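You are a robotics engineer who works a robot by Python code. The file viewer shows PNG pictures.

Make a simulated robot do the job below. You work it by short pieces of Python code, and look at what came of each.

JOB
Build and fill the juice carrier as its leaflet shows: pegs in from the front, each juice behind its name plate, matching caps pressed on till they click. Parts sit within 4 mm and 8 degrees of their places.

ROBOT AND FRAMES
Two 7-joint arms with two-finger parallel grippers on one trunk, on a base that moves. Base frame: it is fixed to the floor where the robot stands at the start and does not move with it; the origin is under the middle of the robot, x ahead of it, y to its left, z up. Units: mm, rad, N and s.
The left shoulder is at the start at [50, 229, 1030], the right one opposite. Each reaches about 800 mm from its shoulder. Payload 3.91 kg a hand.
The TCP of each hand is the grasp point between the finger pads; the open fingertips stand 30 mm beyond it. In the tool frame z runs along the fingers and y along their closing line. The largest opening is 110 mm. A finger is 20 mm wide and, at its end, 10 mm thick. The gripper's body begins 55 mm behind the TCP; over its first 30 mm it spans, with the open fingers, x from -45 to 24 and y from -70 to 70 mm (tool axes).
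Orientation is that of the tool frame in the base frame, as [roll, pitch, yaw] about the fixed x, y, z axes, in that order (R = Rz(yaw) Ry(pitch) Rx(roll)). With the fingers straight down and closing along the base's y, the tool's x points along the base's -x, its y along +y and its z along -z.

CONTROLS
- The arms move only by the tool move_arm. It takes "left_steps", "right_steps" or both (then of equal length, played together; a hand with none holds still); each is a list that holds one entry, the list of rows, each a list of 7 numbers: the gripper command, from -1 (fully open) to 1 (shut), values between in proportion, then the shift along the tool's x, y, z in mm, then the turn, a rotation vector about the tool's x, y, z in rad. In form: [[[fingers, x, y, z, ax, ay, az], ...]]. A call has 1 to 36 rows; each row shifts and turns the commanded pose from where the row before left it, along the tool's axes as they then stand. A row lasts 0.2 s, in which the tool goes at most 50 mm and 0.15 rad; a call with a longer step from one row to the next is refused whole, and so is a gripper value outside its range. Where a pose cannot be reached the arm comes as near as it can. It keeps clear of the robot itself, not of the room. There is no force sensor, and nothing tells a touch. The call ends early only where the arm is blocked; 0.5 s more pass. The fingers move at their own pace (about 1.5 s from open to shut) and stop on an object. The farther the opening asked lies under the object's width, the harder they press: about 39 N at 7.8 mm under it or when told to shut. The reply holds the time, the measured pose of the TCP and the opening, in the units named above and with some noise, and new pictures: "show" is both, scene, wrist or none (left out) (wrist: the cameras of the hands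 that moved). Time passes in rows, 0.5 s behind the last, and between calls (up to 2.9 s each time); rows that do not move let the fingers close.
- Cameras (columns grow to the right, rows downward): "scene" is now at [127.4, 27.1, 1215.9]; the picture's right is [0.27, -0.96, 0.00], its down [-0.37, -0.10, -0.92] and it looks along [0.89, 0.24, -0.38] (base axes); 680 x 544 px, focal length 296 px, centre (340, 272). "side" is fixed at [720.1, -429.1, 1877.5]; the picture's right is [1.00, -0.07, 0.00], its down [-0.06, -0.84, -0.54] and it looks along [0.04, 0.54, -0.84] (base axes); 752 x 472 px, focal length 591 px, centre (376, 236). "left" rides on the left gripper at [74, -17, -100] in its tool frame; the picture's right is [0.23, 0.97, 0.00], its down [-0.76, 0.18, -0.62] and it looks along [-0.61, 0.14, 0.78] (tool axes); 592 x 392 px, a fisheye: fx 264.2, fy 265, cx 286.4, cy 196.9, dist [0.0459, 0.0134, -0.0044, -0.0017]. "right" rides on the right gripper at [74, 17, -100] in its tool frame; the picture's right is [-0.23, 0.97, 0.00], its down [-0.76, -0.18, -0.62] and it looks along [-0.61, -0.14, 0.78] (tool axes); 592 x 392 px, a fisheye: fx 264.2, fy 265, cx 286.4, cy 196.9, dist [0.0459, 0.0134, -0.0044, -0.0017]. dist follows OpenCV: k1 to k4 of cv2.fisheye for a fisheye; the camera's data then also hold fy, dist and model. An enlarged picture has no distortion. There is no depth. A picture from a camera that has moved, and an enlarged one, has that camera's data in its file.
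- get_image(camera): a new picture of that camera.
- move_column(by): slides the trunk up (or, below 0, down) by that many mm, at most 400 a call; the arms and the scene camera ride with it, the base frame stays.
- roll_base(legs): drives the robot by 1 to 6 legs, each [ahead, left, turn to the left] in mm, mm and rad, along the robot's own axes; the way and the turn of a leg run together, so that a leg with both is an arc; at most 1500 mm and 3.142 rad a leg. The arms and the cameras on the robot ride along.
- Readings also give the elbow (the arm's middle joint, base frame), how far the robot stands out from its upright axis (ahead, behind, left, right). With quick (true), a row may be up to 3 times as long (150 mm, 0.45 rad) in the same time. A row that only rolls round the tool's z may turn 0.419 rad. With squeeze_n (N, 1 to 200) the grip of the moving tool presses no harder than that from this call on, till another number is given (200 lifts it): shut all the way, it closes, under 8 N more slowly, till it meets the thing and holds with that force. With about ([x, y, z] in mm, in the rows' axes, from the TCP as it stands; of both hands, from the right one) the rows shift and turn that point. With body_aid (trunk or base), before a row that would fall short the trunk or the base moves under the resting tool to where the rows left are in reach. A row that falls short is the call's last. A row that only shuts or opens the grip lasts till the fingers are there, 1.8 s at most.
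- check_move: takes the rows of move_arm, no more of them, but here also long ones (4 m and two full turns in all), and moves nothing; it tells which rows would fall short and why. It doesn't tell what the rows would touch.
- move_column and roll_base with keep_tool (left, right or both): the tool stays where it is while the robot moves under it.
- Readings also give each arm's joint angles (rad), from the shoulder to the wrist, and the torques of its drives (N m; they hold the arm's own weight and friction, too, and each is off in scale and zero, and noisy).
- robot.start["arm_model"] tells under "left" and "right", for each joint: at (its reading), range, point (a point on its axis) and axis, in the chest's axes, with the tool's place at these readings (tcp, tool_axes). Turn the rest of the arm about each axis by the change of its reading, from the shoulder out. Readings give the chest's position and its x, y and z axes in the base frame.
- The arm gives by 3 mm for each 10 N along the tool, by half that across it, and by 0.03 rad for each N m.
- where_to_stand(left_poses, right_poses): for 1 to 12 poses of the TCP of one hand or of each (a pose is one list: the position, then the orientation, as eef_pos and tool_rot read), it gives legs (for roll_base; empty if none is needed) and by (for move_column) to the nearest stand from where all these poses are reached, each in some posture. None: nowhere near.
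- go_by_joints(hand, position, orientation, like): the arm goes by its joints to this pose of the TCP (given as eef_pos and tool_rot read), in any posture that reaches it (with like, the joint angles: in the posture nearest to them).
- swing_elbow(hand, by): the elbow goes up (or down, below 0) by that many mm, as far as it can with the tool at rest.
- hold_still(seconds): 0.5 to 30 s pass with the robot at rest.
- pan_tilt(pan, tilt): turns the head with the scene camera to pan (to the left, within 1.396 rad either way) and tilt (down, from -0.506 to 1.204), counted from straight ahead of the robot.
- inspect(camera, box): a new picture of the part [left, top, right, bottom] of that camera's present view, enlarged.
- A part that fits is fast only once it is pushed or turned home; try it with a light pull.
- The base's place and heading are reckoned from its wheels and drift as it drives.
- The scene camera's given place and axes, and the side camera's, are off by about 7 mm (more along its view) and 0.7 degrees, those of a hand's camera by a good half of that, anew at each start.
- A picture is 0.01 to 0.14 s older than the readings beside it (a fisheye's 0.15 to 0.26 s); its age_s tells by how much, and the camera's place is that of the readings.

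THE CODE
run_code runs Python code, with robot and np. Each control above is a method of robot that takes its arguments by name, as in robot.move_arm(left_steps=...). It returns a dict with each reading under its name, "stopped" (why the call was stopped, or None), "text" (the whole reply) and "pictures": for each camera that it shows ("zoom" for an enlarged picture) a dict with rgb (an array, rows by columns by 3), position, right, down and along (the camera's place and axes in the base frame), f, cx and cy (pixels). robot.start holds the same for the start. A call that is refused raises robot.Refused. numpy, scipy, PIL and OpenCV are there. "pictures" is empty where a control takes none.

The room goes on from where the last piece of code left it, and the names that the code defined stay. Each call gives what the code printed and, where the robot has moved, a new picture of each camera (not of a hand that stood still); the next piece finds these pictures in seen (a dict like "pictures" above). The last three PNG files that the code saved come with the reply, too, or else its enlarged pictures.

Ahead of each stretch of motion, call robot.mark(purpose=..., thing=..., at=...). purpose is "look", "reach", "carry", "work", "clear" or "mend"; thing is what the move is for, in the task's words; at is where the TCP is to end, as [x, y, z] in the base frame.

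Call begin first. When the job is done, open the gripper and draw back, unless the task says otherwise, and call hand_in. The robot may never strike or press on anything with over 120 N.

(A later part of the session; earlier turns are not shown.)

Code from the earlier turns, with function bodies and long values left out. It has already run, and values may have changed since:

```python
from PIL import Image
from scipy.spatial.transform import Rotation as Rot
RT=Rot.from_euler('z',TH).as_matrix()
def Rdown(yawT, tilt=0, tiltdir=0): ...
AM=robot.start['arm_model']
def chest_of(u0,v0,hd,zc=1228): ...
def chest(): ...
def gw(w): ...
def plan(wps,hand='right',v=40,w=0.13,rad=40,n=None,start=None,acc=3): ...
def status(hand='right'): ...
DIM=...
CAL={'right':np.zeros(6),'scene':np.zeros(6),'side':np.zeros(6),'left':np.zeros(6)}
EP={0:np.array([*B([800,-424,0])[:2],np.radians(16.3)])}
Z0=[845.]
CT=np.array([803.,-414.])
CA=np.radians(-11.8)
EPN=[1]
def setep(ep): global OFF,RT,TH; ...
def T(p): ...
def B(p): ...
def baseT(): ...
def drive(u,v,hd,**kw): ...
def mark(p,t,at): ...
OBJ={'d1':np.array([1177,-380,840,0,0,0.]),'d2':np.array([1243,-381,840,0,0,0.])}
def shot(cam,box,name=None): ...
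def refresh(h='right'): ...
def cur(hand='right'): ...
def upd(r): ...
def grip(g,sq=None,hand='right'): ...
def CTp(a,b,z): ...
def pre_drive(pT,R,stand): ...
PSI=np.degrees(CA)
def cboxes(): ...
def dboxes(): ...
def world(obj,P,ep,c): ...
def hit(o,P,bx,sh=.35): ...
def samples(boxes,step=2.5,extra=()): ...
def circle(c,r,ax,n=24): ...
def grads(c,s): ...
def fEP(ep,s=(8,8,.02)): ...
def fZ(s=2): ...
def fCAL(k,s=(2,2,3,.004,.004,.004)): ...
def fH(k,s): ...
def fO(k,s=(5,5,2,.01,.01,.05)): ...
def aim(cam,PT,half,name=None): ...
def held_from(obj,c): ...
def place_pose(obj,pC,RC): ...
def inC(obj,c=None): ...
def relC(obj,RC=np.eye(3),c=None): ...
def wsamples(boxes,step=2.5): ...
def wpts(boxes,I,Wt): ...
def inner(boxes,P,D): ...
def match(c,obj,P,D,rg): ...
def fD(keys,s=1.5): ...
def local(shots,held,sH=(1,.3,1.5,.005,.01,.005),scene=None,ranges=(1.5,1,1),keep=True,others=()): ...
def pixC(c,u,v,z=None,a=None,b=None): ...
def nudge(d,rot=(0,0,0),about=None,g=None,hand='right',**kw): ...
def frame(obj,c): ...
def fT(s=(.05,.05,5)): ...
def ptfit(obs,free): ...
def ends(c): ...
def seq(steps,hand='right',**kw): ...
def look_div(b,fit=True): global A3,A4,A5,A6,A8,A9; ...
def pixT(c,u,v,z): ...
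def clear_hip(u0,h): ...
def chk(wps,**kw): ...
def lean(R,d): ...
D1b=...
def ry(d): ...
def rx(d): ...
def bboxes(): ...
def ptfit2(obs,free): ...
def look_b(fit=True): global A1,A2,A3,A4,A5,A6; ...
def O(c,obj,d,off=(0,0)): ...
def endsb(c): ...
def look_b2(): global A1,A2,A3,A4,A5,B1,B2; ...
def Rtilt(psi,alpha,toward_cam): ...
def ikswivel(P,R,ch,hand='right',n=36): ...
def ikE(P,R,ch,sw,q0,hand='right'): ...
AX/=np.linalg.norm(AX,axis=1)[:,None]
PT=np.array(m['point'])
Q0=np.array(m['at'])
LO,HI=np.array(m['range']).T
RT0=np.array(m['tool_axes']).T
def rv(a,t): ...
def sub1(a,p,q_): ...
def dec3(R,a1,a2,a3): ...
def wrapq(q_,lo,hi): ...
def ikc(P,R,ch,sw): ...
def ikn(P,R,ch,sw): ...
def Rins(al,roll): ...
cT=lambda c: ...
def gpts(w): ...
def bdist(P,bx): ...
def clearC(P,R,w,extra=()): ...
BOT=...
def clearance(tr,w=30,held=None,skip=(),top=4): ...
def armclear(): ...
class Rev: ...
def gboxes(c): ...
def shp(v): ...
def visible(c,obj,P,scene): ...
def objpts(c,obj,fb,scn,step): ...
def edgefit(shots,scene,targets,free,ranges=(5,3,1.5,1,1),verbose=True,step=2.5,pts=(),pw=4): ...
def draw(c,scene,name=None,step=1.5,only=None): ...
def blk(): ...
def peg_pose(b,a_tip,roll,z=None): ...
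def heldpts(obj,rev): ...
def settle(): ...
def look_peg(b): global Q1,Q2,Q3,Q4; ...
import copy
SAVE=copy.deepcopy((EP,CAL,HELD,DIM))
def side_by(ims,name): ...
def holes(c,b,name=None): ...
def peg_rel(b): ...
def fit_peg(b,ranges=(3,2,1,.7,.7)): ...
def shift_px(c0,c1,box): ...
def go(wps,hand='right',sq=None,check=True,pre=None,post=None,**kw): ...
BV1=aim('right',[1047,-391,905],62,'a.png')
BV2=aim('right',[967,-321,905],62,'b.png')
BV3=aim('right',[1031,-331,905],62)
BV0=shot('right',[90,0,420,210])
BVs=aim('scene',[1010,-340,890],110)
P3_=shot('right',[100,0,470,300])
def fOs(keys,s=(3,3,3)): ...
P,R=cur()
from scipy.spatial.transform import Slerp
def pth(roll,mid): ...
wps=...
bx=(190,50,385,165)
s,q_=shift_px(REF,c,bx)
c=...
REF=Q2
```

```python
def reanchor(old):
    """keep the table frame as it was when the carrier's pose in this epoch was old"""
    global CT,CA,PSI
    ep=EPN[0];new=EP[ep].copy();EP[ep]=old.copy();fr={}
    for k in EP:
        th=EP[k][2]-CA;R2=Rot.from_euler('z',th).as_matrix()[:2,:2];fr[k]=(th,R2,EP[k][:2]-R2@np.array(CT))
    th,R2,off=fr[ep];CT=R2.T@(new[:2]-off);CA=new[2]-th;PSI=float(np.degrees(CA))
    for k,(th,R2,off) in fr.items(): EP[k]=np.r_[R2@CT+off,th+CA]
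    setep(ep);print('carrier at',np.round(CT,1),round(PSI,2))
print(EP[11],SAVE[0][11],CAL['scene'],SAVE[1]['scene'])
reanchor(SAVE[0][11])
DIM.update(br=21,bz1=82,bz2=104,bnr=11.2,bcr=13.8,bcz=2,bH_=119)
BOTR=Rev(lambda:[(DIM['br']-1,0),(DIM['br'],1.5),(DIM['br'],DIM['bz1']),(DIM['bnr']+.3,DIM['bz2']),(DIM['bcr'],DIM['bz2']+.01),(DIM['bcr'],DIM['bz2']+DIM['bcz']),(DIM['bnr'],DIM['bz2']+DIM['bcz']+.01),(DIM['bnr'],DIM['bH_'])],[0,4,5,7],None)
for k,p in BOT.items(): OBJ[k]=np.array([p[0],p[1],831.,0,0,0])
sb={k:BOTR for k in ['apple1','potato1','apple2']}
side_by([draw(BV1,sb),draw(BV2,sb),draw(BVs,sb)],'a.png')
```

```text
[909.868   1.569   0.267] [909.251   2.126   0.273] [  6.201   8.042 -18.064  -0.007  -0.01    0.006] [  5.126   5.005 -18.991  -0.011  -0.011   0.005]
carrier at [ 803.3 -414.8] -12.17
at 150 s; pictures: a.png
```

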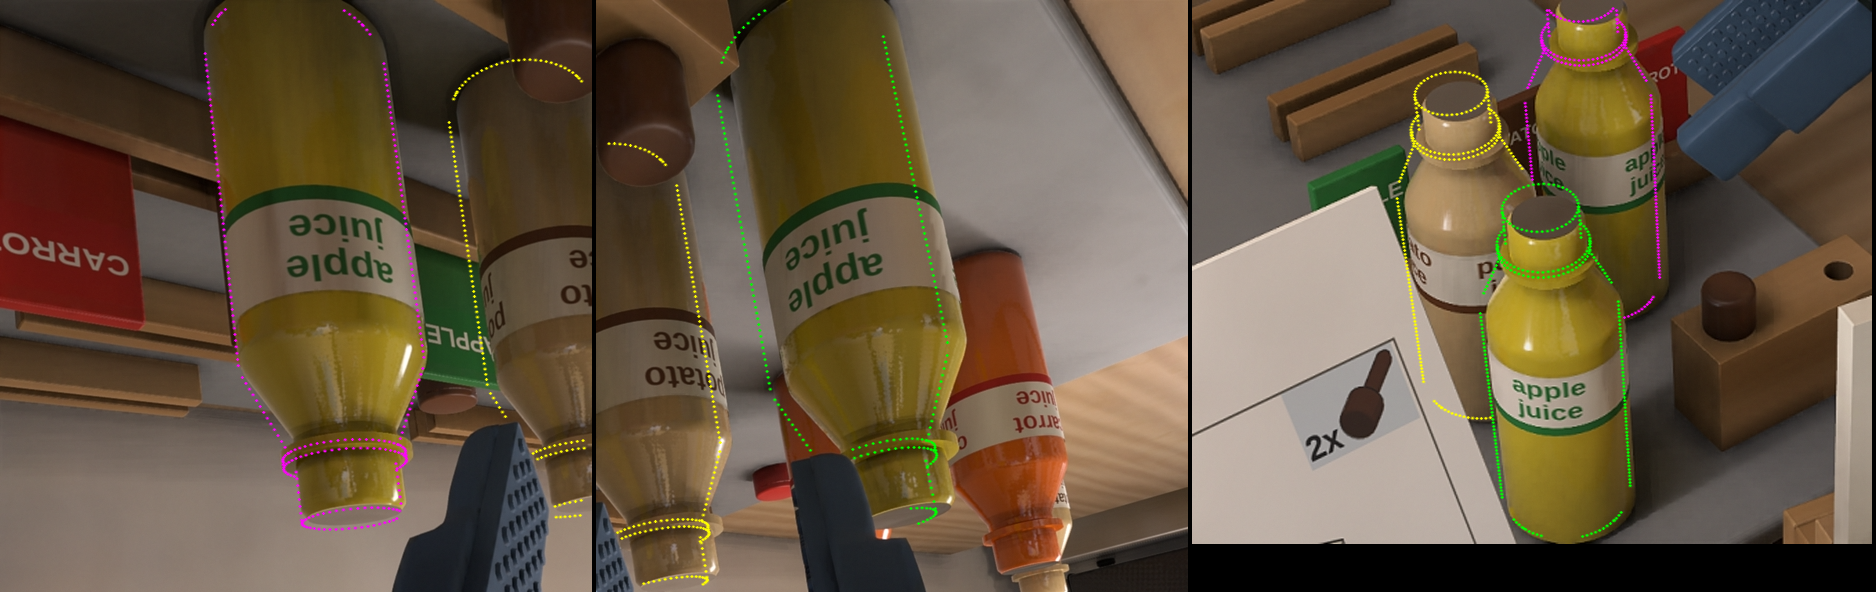

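```python
CAL['scene']=SAVE[1]['scene'].copy()
SV=aim('side',[1050,-250,880],230,'c.png')
OBJ['apple1'][:2]=[964,-318];OBJ['potato1'][:2]=[1029,-329];DIM.update(bz2=102,bH_=117.5)
sbb=dict(sb,blk=blk)
def fXY(k,s=4):
    def se(v): OBJ[k]=np.r_[v,OBJ[k][2:]]
    return (lambda:OBJ[k][:2].copy(),se,[s,s])
def fZs(keys,s=2):
    def se(v):
        for k in keys: OBJ[k][2]=v[0]
    return (lambda:np.array([OBJ[keys[0]][2]]),se,[s])
d=edgefit([BV1,BV2,BV3,BV0,P3_,BVs],sbb,list(sb),[fXY(k) for k in sb]+[fZs(list(BOT)),fD(['br','bz1','bz2','bnr','bcr','bcz','bH_']),fCAL('scene',(2,2,2,.002,.002,.002))],ranges=(4,2.5,1.5,1),step=4)
print({k:np.round(OBJ[k][:3],1) for k in sb},{k:round(DIM[k],2) for k in ['br','bz1','bz2','bnr','bcr','bcz','bH_']},CAL['scene'])
side_by([draw(BV1,sb),draw(BV2,sb),draw(BVs,sb)],'a.png')
```

```text
[('right', 'potato1', 194, 0.2), ('right', 'apple2', 414, 0.21), ('right', 'apple1', 323, 0.23), ('right', 'potato1', 259, 0.28), ('right', 'apple1', 77, 0.25), ('right', 'potato1', 373, 0.2), ('right', 'apple2', 204, 0.24), ('right', 'apple1', 354, 0.37), ('right', 'potato1', 390, 0.39), ('right', 'apple2', 435, 0.28), ('right', 'apple1', 222, 0.72), ('right', 'potato1', 285, 0.56), ('right', 'apple2', 196, 0.57), ('scene', 'apple1', 415, 0.14), ('scene', 'potato1', 292, 0.18), ('scene', 'apple2', 336, 0.16)]
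{'apple1': array([ 963.2, -320.4,  832.1]), 'potato1': array([1027.1, -331.1,  832.1]), 'apple2': array([1043.6, -392.6,  832.1])} {'br': 20.95, 'bz1': 80.86, 'bz2': 102.44, 'bnr': 10.49, 'bcr': 14.5, 'bcz': 2.59, 'bH_': 117.68} [  6.382   5.076 -18.731  -0.01   -0.01    0.005]
at 150 s; pictures: c.png, a.png
```

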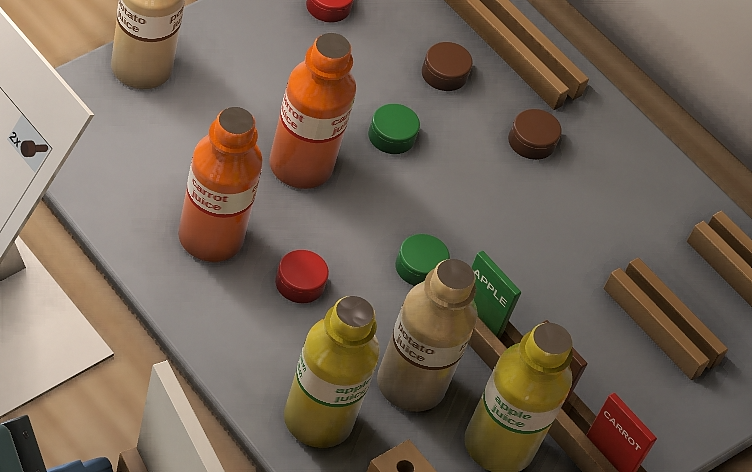

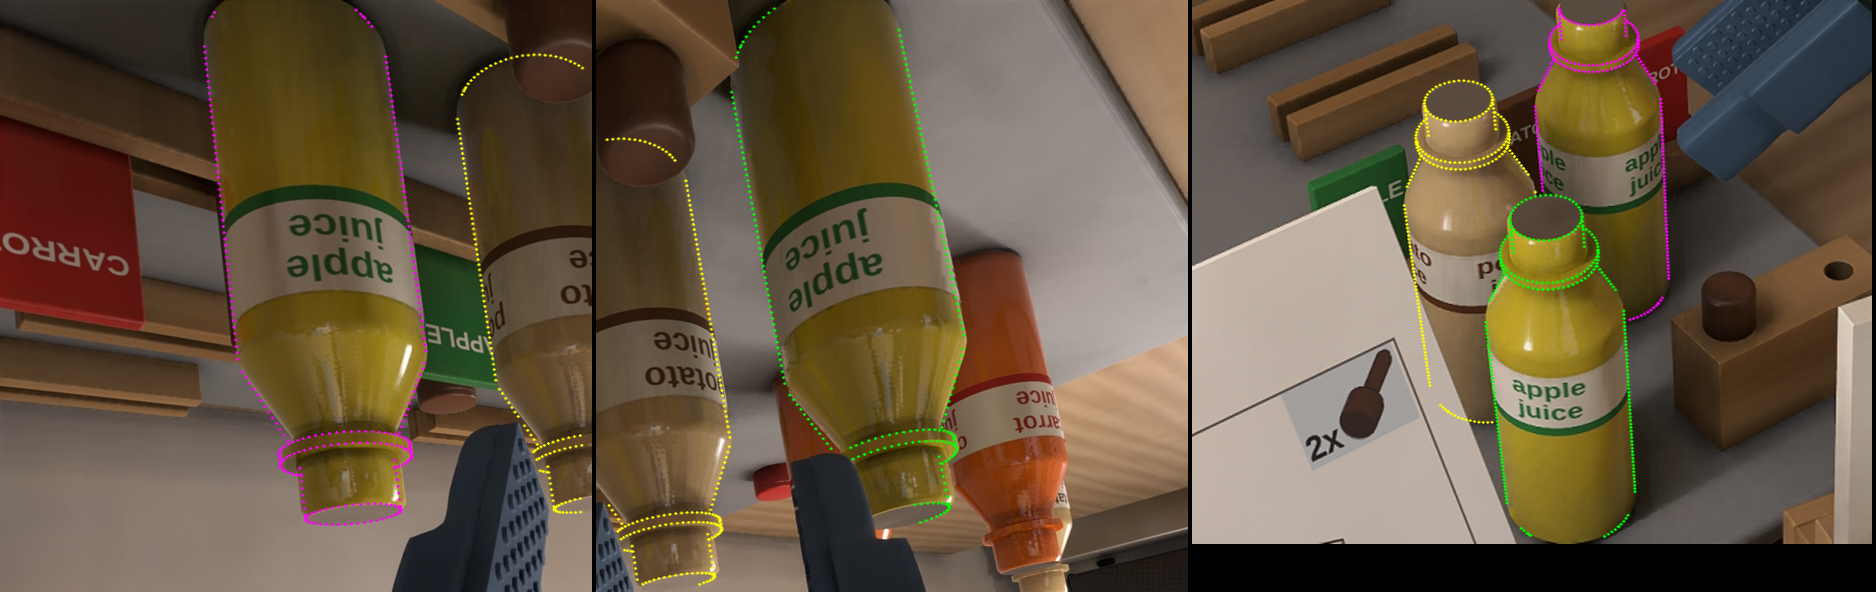

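```python
DIM.update(cr=15,ch=13)
CAPR=Rev(lambda:[(DIM['cr'],0),(DIM['cr'],DIM['ch']-1),(DIM['cr']-1,DIM['ch'])],[0,2],[0])
CAPS={'red1':(1174,-68),'brown1':(1203,-157),'brown2':(1214,-232),'green1':(1139,-180),'green2':(1088,-270),'red2':(1016,-241)}
for k,p in CAPS.items(): OBJ[k]=np.array([p[0],p[1],832.,0,0,0])
SV1=aim('side',[1020,-330,890],125);SV2=aim('side',[1140,-170,860],135);SV3=aim('side',[1040,-120,890],140)
sall={**{k:BOTR for k in BOT},**{k:CAPR for k in CAPS}}
print(np.round(edgefit([SV1],sall,list(sb),[fCAL('side',(4,4,4,.004,.004,.002))],ranges=(5,3,2,1),step=4),3))
Image.fromarray(np.concatenate([draw(c,sall) for c in (SV1,SV2,SV3)],0)).save('a.png')
```

```text
[('side', 'apple1', 405, 0.23), ('side', 'potato1', 376, 0.35), ('side', 'apple2', 358, 0.37)]
[-3.371  0.81  -3.63  -0.003  0.003  0.001]
at 150 s; pictures: a.png
```

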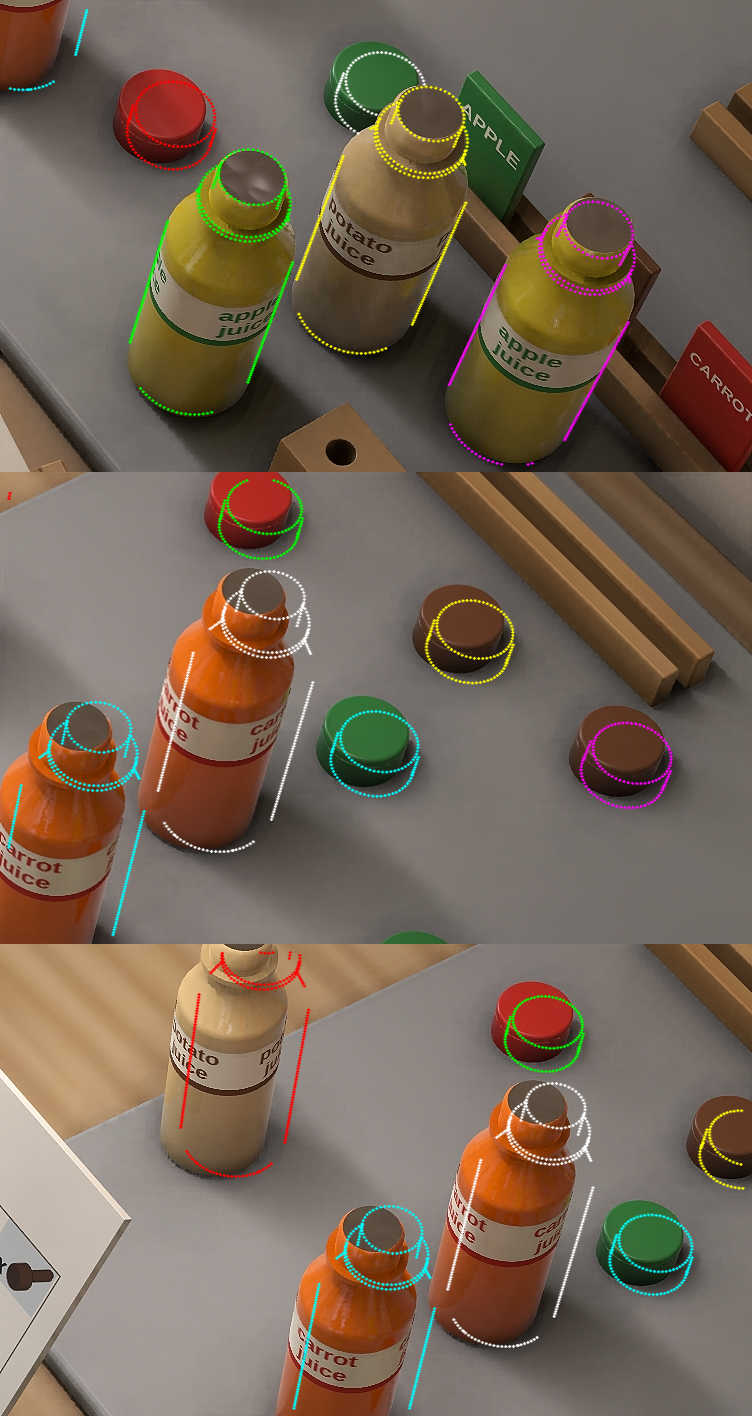

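```python
far=['carrot1','carrot2','potato2']
for k in far: OBJ[k][:2]+=[-7,0]
for k in CAPS: OBJ[k][:2]+=[-3.5,4]
DIM['ch']=15
d=edgefit([SV1,SV2,SV3],sall,far+list(CAPS),[fXY(k) for k in far+list(CAPS)]+[fD(['cr','ch'])],ranges=(4,2.5,1.5,1),step=5,verbose=False)
print({k:np.round(OBJ[k][:3],1) for k in far+list(CAPS)},DIM['cr'],DIM['ch'])
Image.fromarray(np.concatenate([draw(c,sall) for c in (SV1,SV2,SV3)],0)).save('a.png')
c=aim('side',[1012,-237,840],30,'b.png')
for k in BOT: BOT[k]=list(OBJ[k][:2])
```

```text
{'carrot1': array([1071.2, -162.4,  832.1]), 'carrot2': array([ 987.4, -177.3,  832.1]), 'potato2': array([1029.1,  -39.8,  832.1]), 'red1': array([1173.,  -61.,  832.]), 'brown1': array([1202.5, -150.4,  832. ]), 'brown2': array([1214.6, -225.6,  832. ]), 'green1': array([1138.1, -173.6,  832. ]), 'green2': array([1086.7, -266. ,  832. ]), 'red2': array([1014.1, -235.8,  832. ])} 15.802049815909573 14.502755637519396
at 150 s; pictures: a.png, b.png
```

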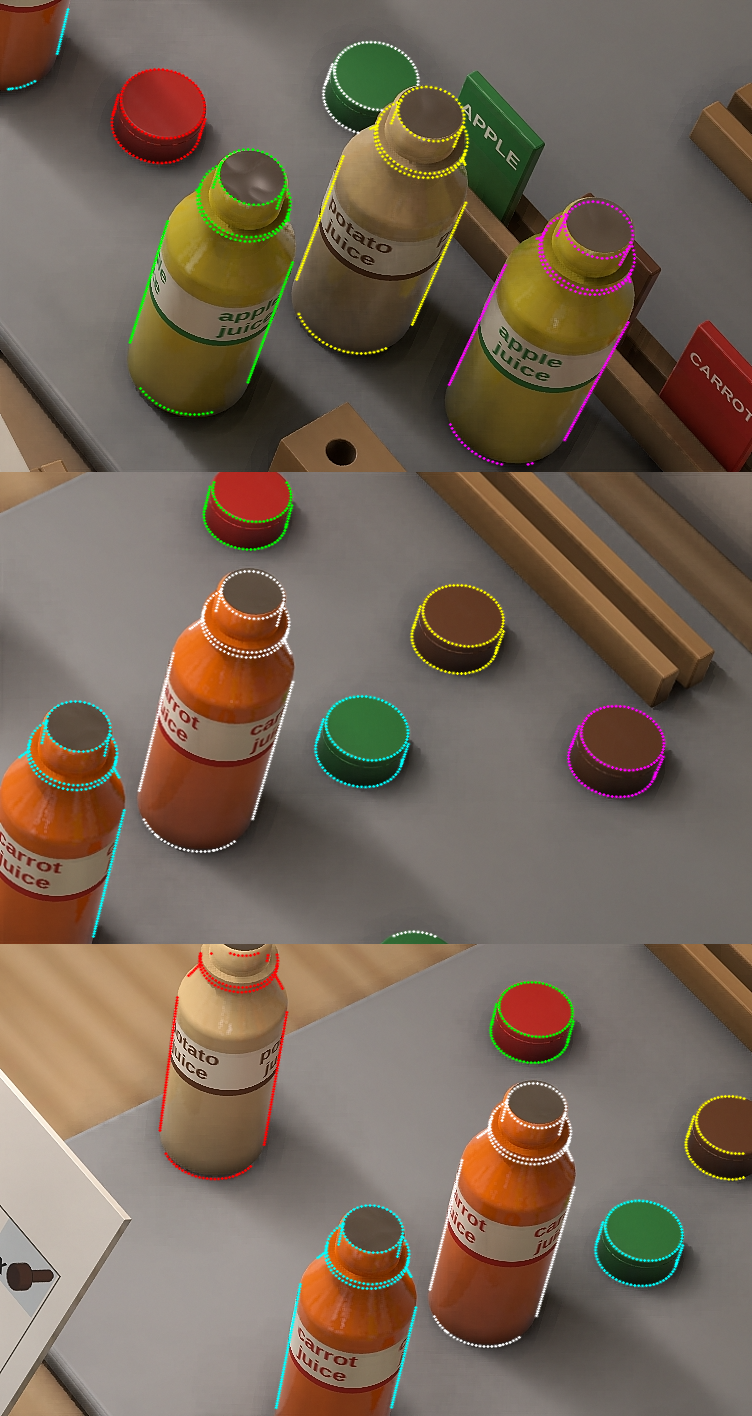

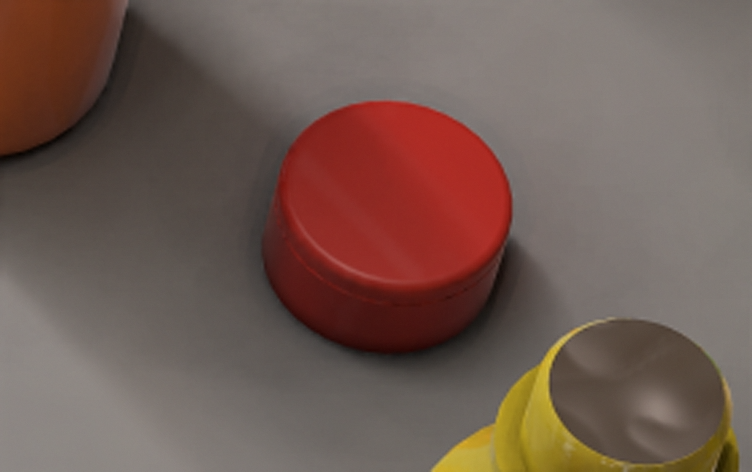

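```python
def FK(q_):
    R=np.eye(3);t=np.zeros(3);pts=[];ax=[]
    for i in range(7):
        p=R@PT[i]+t;a=R@AX[i];pts.append(p);ax.append(a);Q=rv(a,q_[i]-Q0[i]);R=Q@R;t=Q@(t-p)+p
    return R@np.array(AM['right']['tcp'])+t,R@RT0,np.array(pts),np.array(ax)
def track(tr,q_,ch,W=np.ones(7),k=0,qr=None,sub=3):
    q_=np.array(q_,float);out=[];P0,R0=FK(q_)[:2]
    for P,R,g in tr:
        Pc=ch[1].T@(P-ch[0]);Rc=ch[1].T@R
        for s in range(1,sub+3):
            f=min(s/sub,1);Pt=P0+(Pc-P0)*f;Rt=Rot.from_rotvec(f*Rot.from_matrix(Rc@R0.T).as_rotvec()).as_matrix()@R0
            p,r,pts,ax=FK(q_);J=np.r_[np.cross(ax,p-pts).T/1000,ax.T*.3];e=np.r_[(Pt-p)/1000,.3*Rot.from_matrix(Rt@r.T).as_rotvec()]
            Jw=J/W;Ji=Jw.T@np.linalg.inv(Jw@J.T+1e-6*np.eye(6));dq=Ji@e
            if k and s==1: dq+=(np.eye(7)-Ji@J)@(k*(qr-q_))
            q_=q_+dq
        P0,R0=Pc,Rc;out.append((q_.copy(),ch[0]+ch[1]@FK(q_)[2][3]))
    return out
ch=chest();qs=[1.283,0.885,-1.869,0.827,-0.403,0.901,1.48]
trr=plan(wps,start=(P,R))
for k in (0,.01,.03):
    o=track(trr,qs,ch,k=k,qr=(LO+HI)/2);print(k,np.round(o[-1][0],2),T(o[-1][1]))
    o=track(trr,qs,ch,k=k,qr=Q0);print(k,np.round(o[-1][0],2),T(o[-1][1]))
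print(Q0)
```

```text
0 [ 2.42  2.32 -2.92  2.29 -2.49  0.63  0.77] [ 296.8 -433.9 1074.8]
0 [ 2.42  2.32 -2.92  2.29 -2.49  0.63  0.77] [ 296.8 -433.9 1074.8]
0.01 [ 2.36  2.17 -2.96  2.29 -2.63  0.54  1.02] [ 313.1 -463.9 1107.9]
0.01 [ 2.44  2.41 -2.9   2.29 -2.43  0.68  0.66] [ 290.7 -415.3 1057.3]
0.03 [ 2.32  2.02 -2.99  2.29 -2.82  0.47  1.31] [ 334.  -486.9 1139.6]
0.03 [ 2.49  2.54 -2.86  2.29 -2.38  0.78  0.5 ] [ 285.4 -383.8 1031.3]
[ 2.383  0.698 -1.609  1.597 -0.893  2.01  -2.098]
at 150 s; pictures: none, as the robot has not moved
```

```python
CELL={'potato':52.9,'carrot':0.,'apple':-52.9}
def cellT(juice,row,z): return CTp(27.3*(1 if row=='rear' else -1),CELL[juice],z)
def survey(st,zc=1244):
    ch=chest_of(*st,zc);print(st,'shoulder',T(ch[0]+ch[1]@PT[1]),'hip',round(clear_hip(st[0],st[2])))
    L=[(k,np.r_[OBJ[k][:2],969],ps) for k,ps in [('apple1',-192),('potato1',-192),('carrot1',-192),('apple2',-12),('carrot2',-12),('potato2',-12)]]
    L+=[(k,np.r_[OBJ[k][:2],865],ps) for k,ps in [('red1',-192),('green1',-192),('brown2',-192),('red2',-12),('green2',-12),('brown1',-12)]]
    L+=[(j+r+str(z),cellT(j,r,z),ps) for r,ps in (('rear',-192),('front',-12)) for j in ('potato','apple') for z in (967,1045)]
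    for nm,p,ps in L:
        R_=Rdown(ps);W=B(p)-190*R_[:,2];d=np.linalg.norm(W-ch[0]-ch[1]@PT[1]);s=''
        for sw in (60,90,110,130):
            o=[x for x in ikc(B(p),R_,ch,np.radians(sw)) if x[0][5]>=0]
            if o: x=max(o,key=lambda x:x[2]);s+=f' | {sw}: m{x[2]:.2f} q7 {x[0][6]:.1f} E{np.round(T(x[1])).astype(int)}'
        print(f'{nm:16s} d{d:.0f}',s)
survey((522,38,18))
```

```text
(522, 38, 18) shoulder [ 640.3 -164.3 1244. ] hip 631
apple1           d369  | 60: m0.14 q7 0.6 E[ 692 -424 1081] | 90: m0.24 q7 0.8 E[ 703 -465 1200] | 110: m0.53 q7 0.8 E[ 727 -460 1281] | 130: m0.53 q7 0.8 E[ 760 -430 1352]
potato1          d430  | 60: m0.18 q7 0.6 E[ 746 -415 1094] | 90: m0.56 q7 0.7 E[ 754 -450 1200] | 110: m0.63 q7 0.7 E[ 773 -444 1273] | 130: m0.60 q7 0.6 E[ 800 -414 1337]
carrot1          d439  | 60: m0.19 q7 0.9 E[ 843 -348 1096] | 90: m0.56 q7 1.1 E[ 864 -376 1200] | 110: m0.41 q7 1.1 E[ 878 -363 1272] | 130: m0.11 q7 1.0 E[ 890 -326 1334]
apple2           d471  | 60: m0.22 q7 -2.8 E[ 749 -420 1105] | 90: m0.33 q7 -2.7 E[ 752 -451 1200] | 110: m0.33 q7 -2.7 E[ 768 -447 1266] | 130: m0.26 q7 -2.7 E[ 794 -423 1323]
carrot2          d358  | 60: m0.14 q7 -2.1 E[ 785 -384 1079] | 90: m0.49 q7 -1.9 E[ 813 -419 1200] | 110: m0.16 q7 -1.9 E[ 834 -404 1282] | 130: m0.35 q7 -1.9 E[ 853 -362 1354]
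potato2          d417  | 60: m0.17 q7 -1.8 E[ 879 -291 1091] | 90: m0.56 q7 -1.7 E[ 910 -313 1200] | 110: m0.48 q7 -1.7 E[ 920 -295 1275] | 130: m0.08 q7 -1.7 E[ 922 -254 1341]
red1             d575  | 60: m0.54 q7 0.8 E[ 912 -204 1098] | 90: m0.74 q7 0.8 E[ 932 -214 1148] | 110: m0.64 q7 0.8 E[ 942 -206 1181] | 130: m0.26 q7 0.8 E[ 948 -186 1211]
green1           d533  | 60: m0.47 q7 0.7 E[ 866 -298 1077] | 90: m0.74 q7 0.8 E[ 892 -319 1148] | 110: m0.66 q7 0.8 E[ 910 -310 1195] | 130: m0.20 q7 0.8 E[ 927 -285 1238]
brown2           d608  | 60: m0.31 q7 0.3 E[ 924 -223 1132] | 90: m0.31 q7 0.3 E[ 929 -228 1148] | 110: m0.31 q7 0.3 E[ 932 -227 1159] | 130: m0.31 q7 0.3 E[ 936 -221 1168]
red2             d425  | 60: m0.37 q7 -2.4 E[ 750 -379 1048] | 90: m0.72 q7 -2.2 E[ 792 -417 1146] | 110: m0.64 q7 -2.1 E[ 828 -410 1214] | 130: m-0.09 q7 -2.1 E[ 864 -378 1273]
green2           d495  | 60: m0.43 q7 -2.6 E[ 801 -360 1064] | 90: m0.59 q7 -2.4 E[ 829 -391 1147] | 110: m0.62 q7 -2.4 E[ 854 -386 1204] | 130: m0.08 q7 -2.4 E[ 882 -360 1254]
brown1           d593  | 60: m0.37 q7 -2.6 E[ 916 -221 1113] | 90: m0.42 q7 -2.6 E[ 928 -231 1148] | 110: m0.42 q7 -2.6 E[ 936 -226 1172] | 130: m0.31 q7 -2.6 E[ 943 -213 1193]
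potatorear967    d300  | 60: m0.11 q7 0.4 E[ 556 -408 1070] | 90: m0.26 q7 0.6 E[ 558 -460 1198] | 110: m0.26 q7 0.7 E[ 588 -468 1285] | 130: m0.26 q7 0.7 E[ 637 -452 1361]
potatorear1045   d287  | 60: m-0.03 q7 0.5 E[ 579 -435 1104] | 90: m0.22 q7 0.6 E[ 556 -463 1239] | 110: m0.22 q7 0.6 E[ 569 -454 1331] | 130: m0.22 q7 0.5 E[ 605 -423 1412]
applerear967     d366  | 60: m0.14 q7 0.0 E[ 536 -406 1080] | 90: m0.21 q7 0.2 E[ 522 -448 1198] | 110: m0.29 q7 0.2 E[ 545 -458 1280] | 130: m0.34 q7 0.2 E[ 590 -452 1351]
applerear1045    d356  | 60: m0.01 q7 0.1 E[ 546 -431 1115] | 90: m0.22 q7 0.2 E[ 519 -450 1239] | 110: m0.21 q7 0.2 E[ 533 -445 1324] | 130: m0.18 q7 0.1 E[ 571 -425 1399]
potatofront967   d258  | 60: m0.10 q7 -2.8 E[ 502 -378 1066] | 90: m0.11 q7 -2.6 E[ 501 -438 1196] | 110: m0.11 q7 -2.5 E[ 534 -453 1286] | 130: m0.11 q7 -2.4 E[ 589 -446 1364]
potatofront1045  d243  | 60: m-0.05 q7 -2.6 E[ 526 -414 1099] | 90: m0.06 q7 -2.6 E[ 499 -441 1239] | 110: m0.06 q7 -2.6 E[ 515 -434 1335] | 130: m0.06 q7 -2.6 E[ 555 -406 1419]
applefront967    d333  | 60: m-0.11 q7 3.1 E[ 489 -376 1074] | 90: m-0.00 q7 -3.0 E[ 470 -420 1198] | 110: m0.05 q7 -3.0 E[ 494 -435 1283] | 130: m0.05 q7 -3.0 E[ 542 -437 1357]
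applefront1045   d322  | 60: m-0.06 q7 -3.1 E[ 498 -406 1109] | 90: m0.01 q7 -3.0 E[ 467 -422 1239] | 110: m-0.01 q7 -3.0 E[ 483 -418 1328] | 130: m-0.09 q7 -3.1 E[ 525 -403 1406]
at 150 s; pictures: none, as the robot has not moved
```

```python
SR=(522,-26,18);survey(SR)
A=RT@np.array([np.cos(CA),np.sin(CA),0]);P,R=cur()
Pp,Rpre=pre_drive(np.r_[OBJ['apple1'][:2],1085],Rdown(PSI-180),SR);print(T(Pp))
Rm=Slerp([0,1],Rot.from_matrix([R,Rpre]))(.3).as_matrix()
wps=[(P-26*A+[0,0,6],R,None,15,20),(B([715,-350,990]),Rm,gw(40),40),(Pp,Rpre,gw(42))]
tr=plan(wps);clearance(tr[2:],40);print(chk(wps))
```

```text
(522, -26, 18) shoulder [ 640.3 -228.3 1244. ] hip 631
apple1           d346  | 60: m0.13 q7 0.8 E[ 720 -478 1077] | 90: m0.44 q7 1.0 E[ 741 -519 1199] | 110: m0.44 q7 1.0 E[ 766 -510 1283] | 130: m0.44 q7 1.0 E[ 795 -473 1356]
potato1          d409  | 60: m0.17 q7 0.7 E[ 768 -466 1089] | 90: m0.56 q7 0.9 E[ 782 -501 1200] | 110: m0.22 q7 0.9 E[ 802 -492 1276] | 130: m0.47 q7 0.8 E[ 826 -458 1343]
carrot1          d444  | 60: m0.20 q7 1.1 E[ 870 -377 1097] | 90: m0.56 q7 1.2 E[ 894 -402 1200] | 110: m0.47 q7 1.2 E[ 906 -387 1271] | 130: m0.03 q7 1.2 E[ 912 -349 1333]
apple2           d444  | 60: m0.20 q7 -2.6 E[ 761 -474 1097] | 90: m0.53 q7 -2.5 E[ 769 -508 1200] | 110: m0.34 q7 -2.5 E[ 786 -501 1271] | 130: m0.48 q7 -2.5 E[ 812 -472 1333]
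carrot2          d361  | 60: m0.14 q7 -1.9 E[ 824 -417 1080] | 90: m0.50 q7 -1.7 E[ 858 -446 1200] | 110: m0.34 q7 -1.7 E[ 875 -428 1281] | 130: m0.20 q7 -1.7 E[ 886 -383 1354]
potato2          d440  | 60: m0.19 q7 -1.7 E[ 903 -305 1096] | 90: m0.56 q7 -1.6 E[ 933 -322 1200] | 110: m0.53 q7 -1.6 E[ 940 -304 1271] | 130: m0.17 q7 -1.7 E[ 935 -266 1334]
red1             d590  | 60: m0.58 q7 0.8 E[ 920 -214 1110] | 90: m0.63 q7 0.9 E[ 936 -220 1148] | 110: m0.63 q7 0.9 E[ 943 -213 1174] | 130: m0.27 q7 0.8 E[ 946 -197 1197]
green1           d535  | 60: m0.48 q7 0.8 E[ 883 -330 1078] | 90: m0.74 q7 0.9 E[ 911 -347 1148] | 110: m0.63 q7 0.9 E[ 927 -336 1195] | 130: m0.21 q7 0.9 E[ 940 -309 1236]
brown2           d605  | 60: m0.39 q7 0.4 E[ 925 -266 1126] | 90: m0.39 q7 0.4 E[ 932 -272 1148] | 110: m0.39 q7 0.4 E[ 937 -269 1162] | 130: m0.35 q7 0.4 E[ 942 -261 1175]
red2             d419  | 60: m0.37 q7 -2.2 E[ 780 -424 1047] | 90: m0.72 q7 -2.0 E[ 829 -455 1146] | 110: m0.55 q7 -1.9 E[ 864 -442 1214] | 130: m-0.02 q7 -1.9 E[ 895 -404 1274]
green2           d486  | 60: m0.42 q7 -2.4 E[ 820 -404 1062] | 90: m0.73 q7 -2.2 E[ 854 -432 1147] | 110: m0.64 q7 -2.2 E[ 879 -423 1205] | 130: m0.10 q7 -2.2 E[ 904 -393 1257]
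brown1           d598  | 60: m0.45 q7 -2.6 E[ 924 -244 1118] | 90: m0.50 q7 -2.5 E[ 935 -251 1148] | 110: m0.49 q7 -2.5 E[ 941 -246 1168] | 130: m0.31 q7 -2.6 E[ 946 -235 1186]
potatorear967    d260  | 60: m0.10 q7 0.6 E[ 575 -475 1066] | 90: m0.12 q7 0.8 E[ 591 -531 1196] | 110: m0.12 q7 0.9 E[ 627 -536 1286] | 130: m0.12 q7 1.0 E[ 677 -512 1364]
potatorear1045   d245  | 60: m-0.05 q7 0.8 E[ 608 -501 1099] | 90: m0.07 q7 0.9 E[ 591 -535 1239] | 110: m0.07 q7 0.9 E[ 603 -523 1335] | 130: m0.07 q7 0.8 E[ 634 -485 1419]
applerear967     d315  | 60: m0.12 q7 0.2 E[ 531 -463 1072] | 90: m0.22 q7 0.4 E[ 524 -513 1198] | 110: m0.31 q7 0.5 E[ 551 -523 1284] | 130: m0.32 q7 0.5 E[ 601 -514 1360]
applerear1045    d302  | 60: m-0.02 q7 0.3 E[ 548 -491 1106] | 90: m0.22 q7 0.4 E[ 521 -515 1239] | 110: m0.21 q7 0.4 E[ 536 -508 1330] | 130: m0.16 q7 0.3 E[ 574 -483 1410]
potatofront967   d214  | 60: m-0.04 q7 -2.5 E[ 517 -450 1064] | 90: m-0.04 q7 -2.3 E[ 536 -517 1195] | 110: m-0.04 q7 -2.2 E[ 577 -530 1284] | 130: m-0.04 q7 -2.0 E[ 636 -515 1363]
potatofront1045  d196  | 60: m-0.11 q7 -2.3 E[ 556 -487 1094] | 90: m-0.11 q7 -2.3 E[ 536 -521 1239] | 110: m-0.11 q7 -2.3 E[ 550 -511 1338] | 130: m-0.11 q7 -2.3 E[ 586 -475 1424]
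applefront967    d278  | 60: m0.02 q7 -3.0 E[ 480 -428 1068] | 90: m0.02 q7 -2.8 E[ 468 -483 1197] | 110: m0.12 q7 -2.7 E[ 497 -501 1285] | 130: m0.18 q7 -2.7 E[ 550 -501 1363]
applefront1045   d264  | 60: m-0.04 q7 -2.8 E[ 496 -464 1102] | 90: m0.02 q7 -2.8 E[ 466 -485 1239] | 110: m0.02 q7 -2.8 E[ 482 -480 1333] | 130: m-0.00 q7 -2.9 E[ 526 -460 1416]
[ 700.4 -412.  1085. ]
  clear 9 [(('tip+', 'carrier'), 25, 0), (('tip-', 'carrier'), 39, 0), (('fing+', 'carrier'), 40, 0), (('fing-', 'carrier'), 57, 0)]
every row is in reach
at 150 s; pictures: scene, side
```

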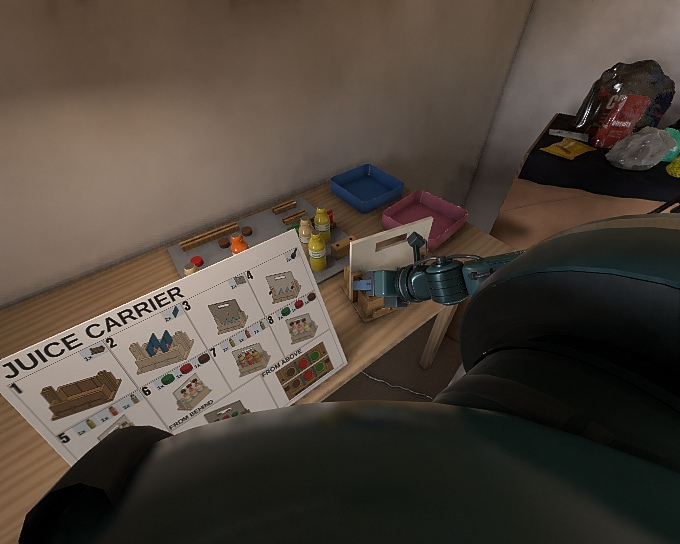

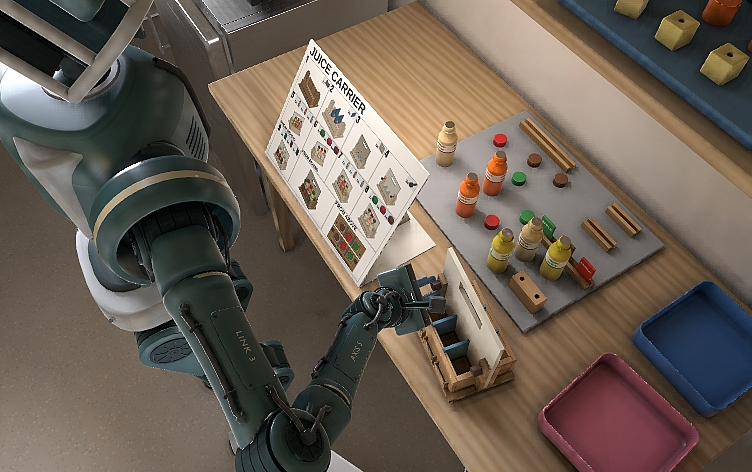

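```python
mark('clear','left peg',T(Pp))
r=go(wps,pre=gw(28))
cL=aim('scene',CTp(-10,0,900),130,'a.png')
```

```text
right t 154.6 TCP [ 701.4 -411.7 1086.6] z-axis [-0.001 -0.004 -1.   ] x-axis [ 0.833 -0.554  0.001] w 40.7 
  q [0.019, 2.077, -0.232, 2.105, 1.929, -1.159, -2.218] elbow [ 433.6 -483.5 1394.1] chest z 1245.6 
  tq [3.76, 9.14, 4.56, -1.07, -0.08, -0.05, -0.16] stopped None
  rows 12 miss [1.  0.3 1.6] rot [-0.21  0.07 -0.02]
at 155 s; pictures: scene, right, side, a.png
```

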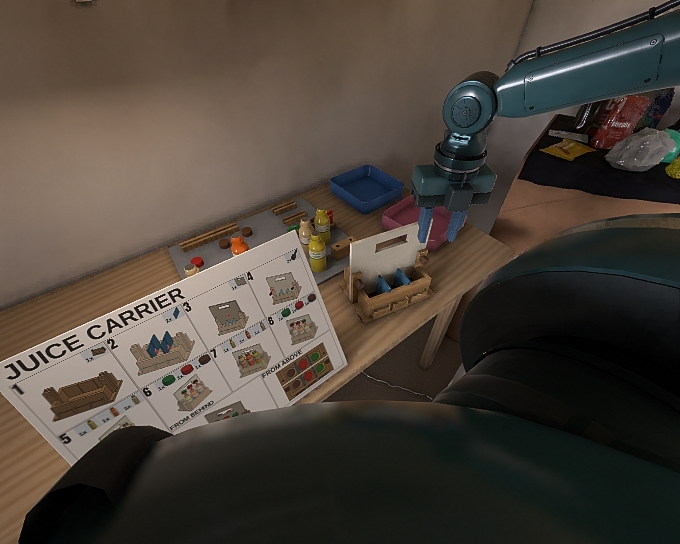

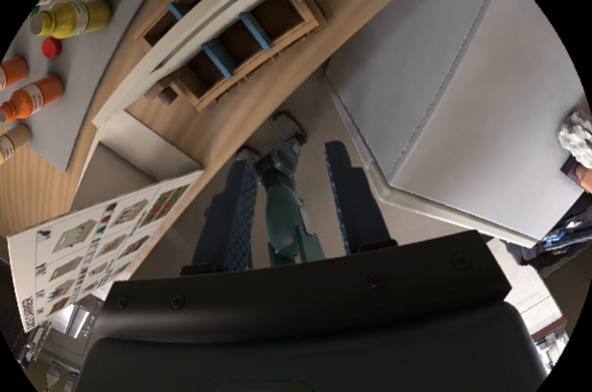

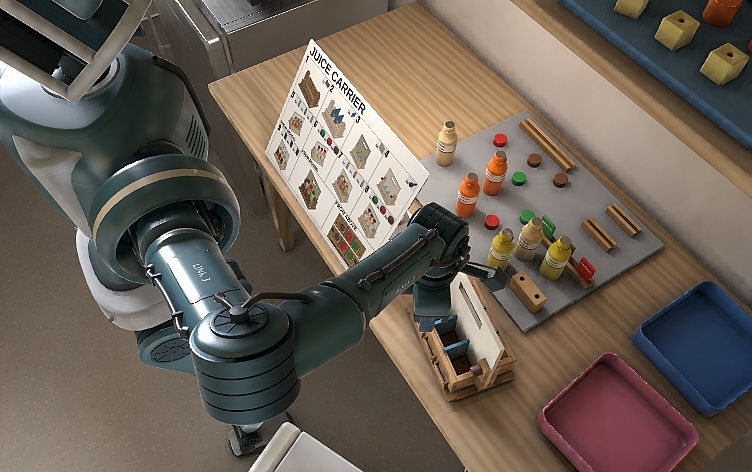

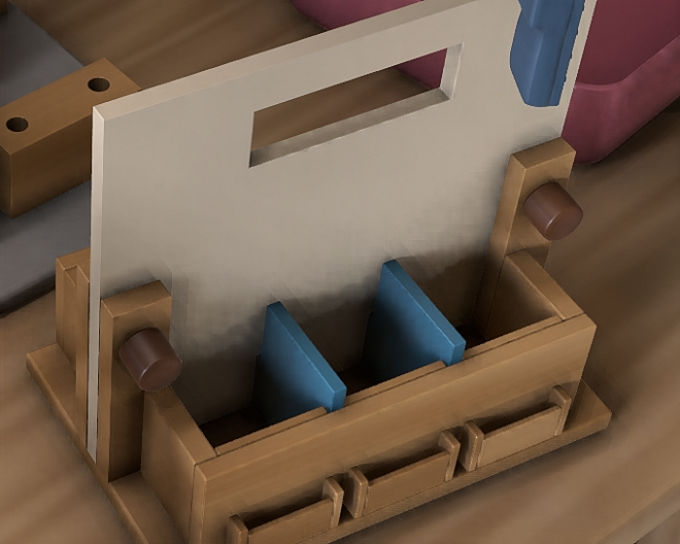

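```python
PK3=aim('scene',CTp(-66,0,845),90,'b.png');PK4=cL;PK5=aim('side',CTp(-50,-20,850),110,'c.png');PKstate2=copy.deepcopy((EP,CAL,CT,CA))
mark('reach','apple juice bottle',np.r_[OBJ['apple1'][:2],1085])
r=drive(*SR);status();armclear()
```

```text
base (array([517.8, -25.3]), np.float64(17.88)) ep 12 None
right t 156.4 TCP [ 960.3 -320.7 1087.1] z-axis [-0.003 -0.005 -1.   ] x-axis [ 0.977 -0.215 -0.002] w 40.7 
  q [0.016, 2.075, -0.23, 2.103, 1.927, -1.159, -2.218] elbow [ 736.4 -485.9 1390.9] chest z 1246.7 
  tq [3.93, 8.24, 4.66, -0.93, -0.04, -0.11, -0.09] stopped None
  forearm [('shelf', 37), ('leaflet5', 193)]  upper [('shelf', 88), ('leaflet5', 188)]
at 156 s; pictures: scene, right, left, side, b.png, c.png
```

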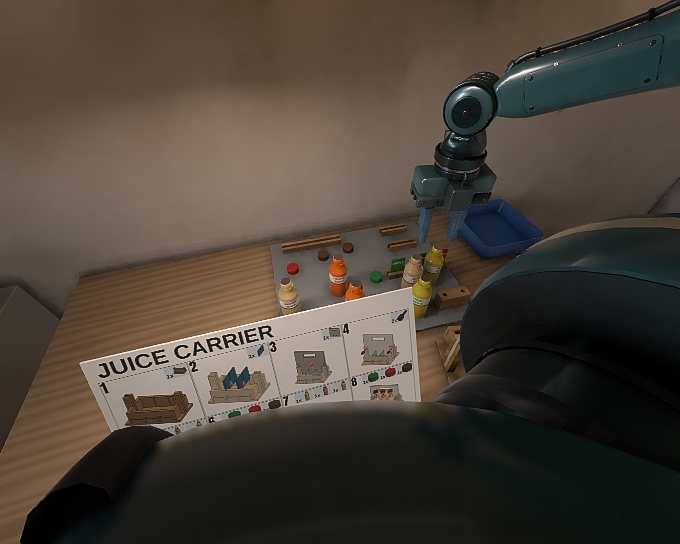

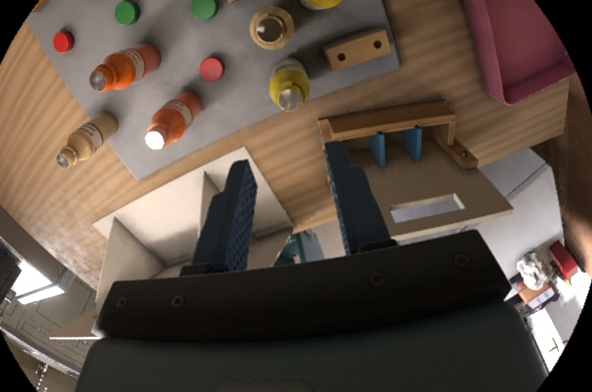

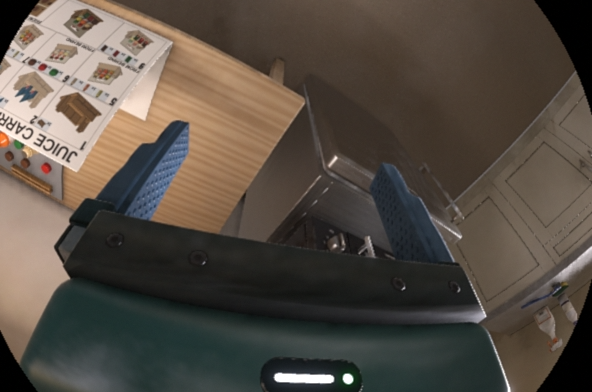

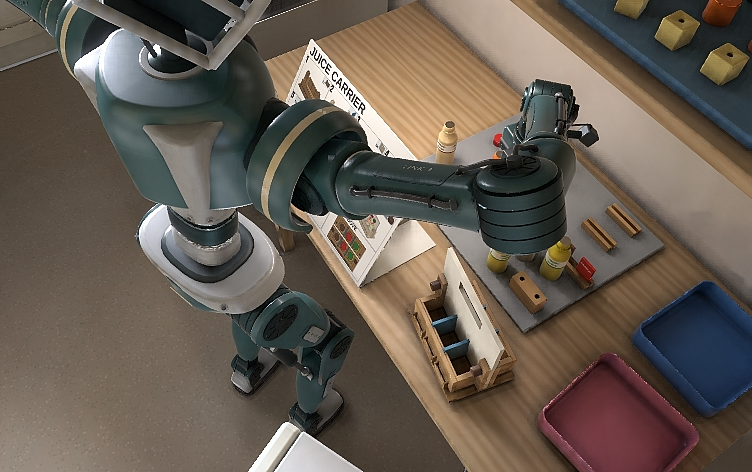

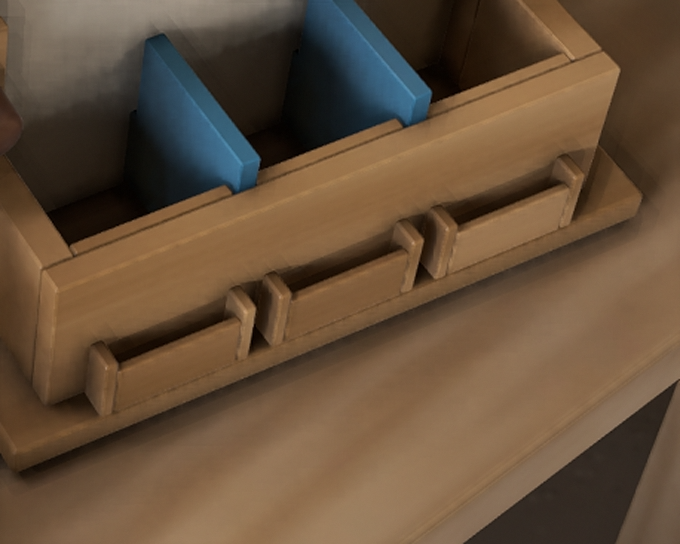

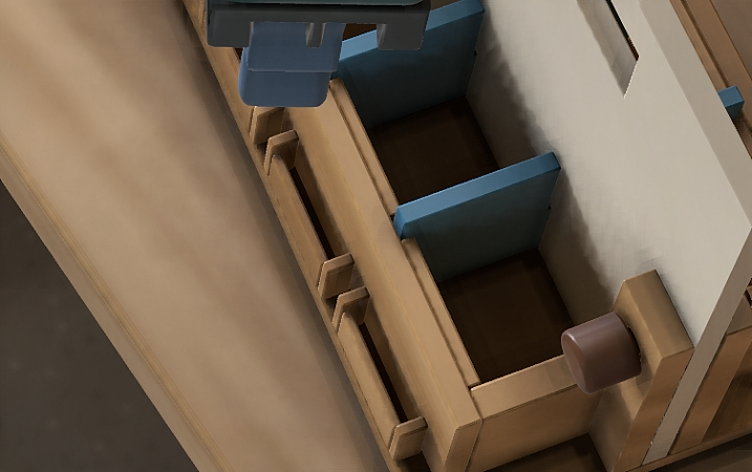

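```python
settle()
def scene_now(held=None):
    s={'C':cboxes,'BD':bboxes,'D1':D1b,'D2':D1b,'blk':blk}
    s.update({k:BOTR for k in BOT});s.update({k:CAPR for k in CAPS});s.update({k:v for k,v in PLACED.items()})
    if held: s[held[0]]=held[1]
    return s
PLACED={}
def sync_parts():
    """dividers and board ride with the carrier"""
    for k,(a,b,z,rot) in {'D1':(0,-26.1,0.1,np.pi/2),'D2':(0,26.1,0.1,np.pi/2),'BD':(0,0,.3,0)}.items(): OBJ[k]=np.r_[CTp(a,b,Z0[0]+z),0,0,CA+rot]
sync_parts()
E1=shot('right',[300,70,540,260]);E2=shot('right',[40,0,400,190]);S=scene_now()
side_by([draw(E1,S),draw(E2,S)],'a.png')
d=edgefit([E1,E2],S,['C','BD','D1','D2','blk','apple1','potato1','carrot1','carrot2','red2'],[fEP(12,(5,5,.01))],ranges=(5,3,2,1),step=4);print(d)
side_by([draw(E1,S),draw(E2,S)],'b.png');print(baseT())
```

```text
[('right', 'C', 295, 0.66), ('right', 'BD', 62, 0.41), ('right', 'D1', 70, 0.95), ('right', 'D2', 69, 0.81), ('right', 'blk', 140, 0.53), ('right', 'apple1', 29, 0.97), ('right', 'C', 171, 1.74), ('right', 'BD', 29, 1.86), ('right', 'D1', 16, 0.85), ('right', 'D2', 67, 2.47), ('right', 'blk', 184, 0.9), ('right', 'apple1', 347, 1.08), ('right', 'potato1', 237, 0.74), ('right', 'carrot1', 213, 1.0), ('right', 'carrot2', 344, 0.81), ('right', 'red2', 167, 1.31)]
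[ 0.694 -0.259 -0.007]
(array([514.7, -27.1]), np.float64(18.31))
at 157 s; pictures: scene, side, a.png, b.png
```

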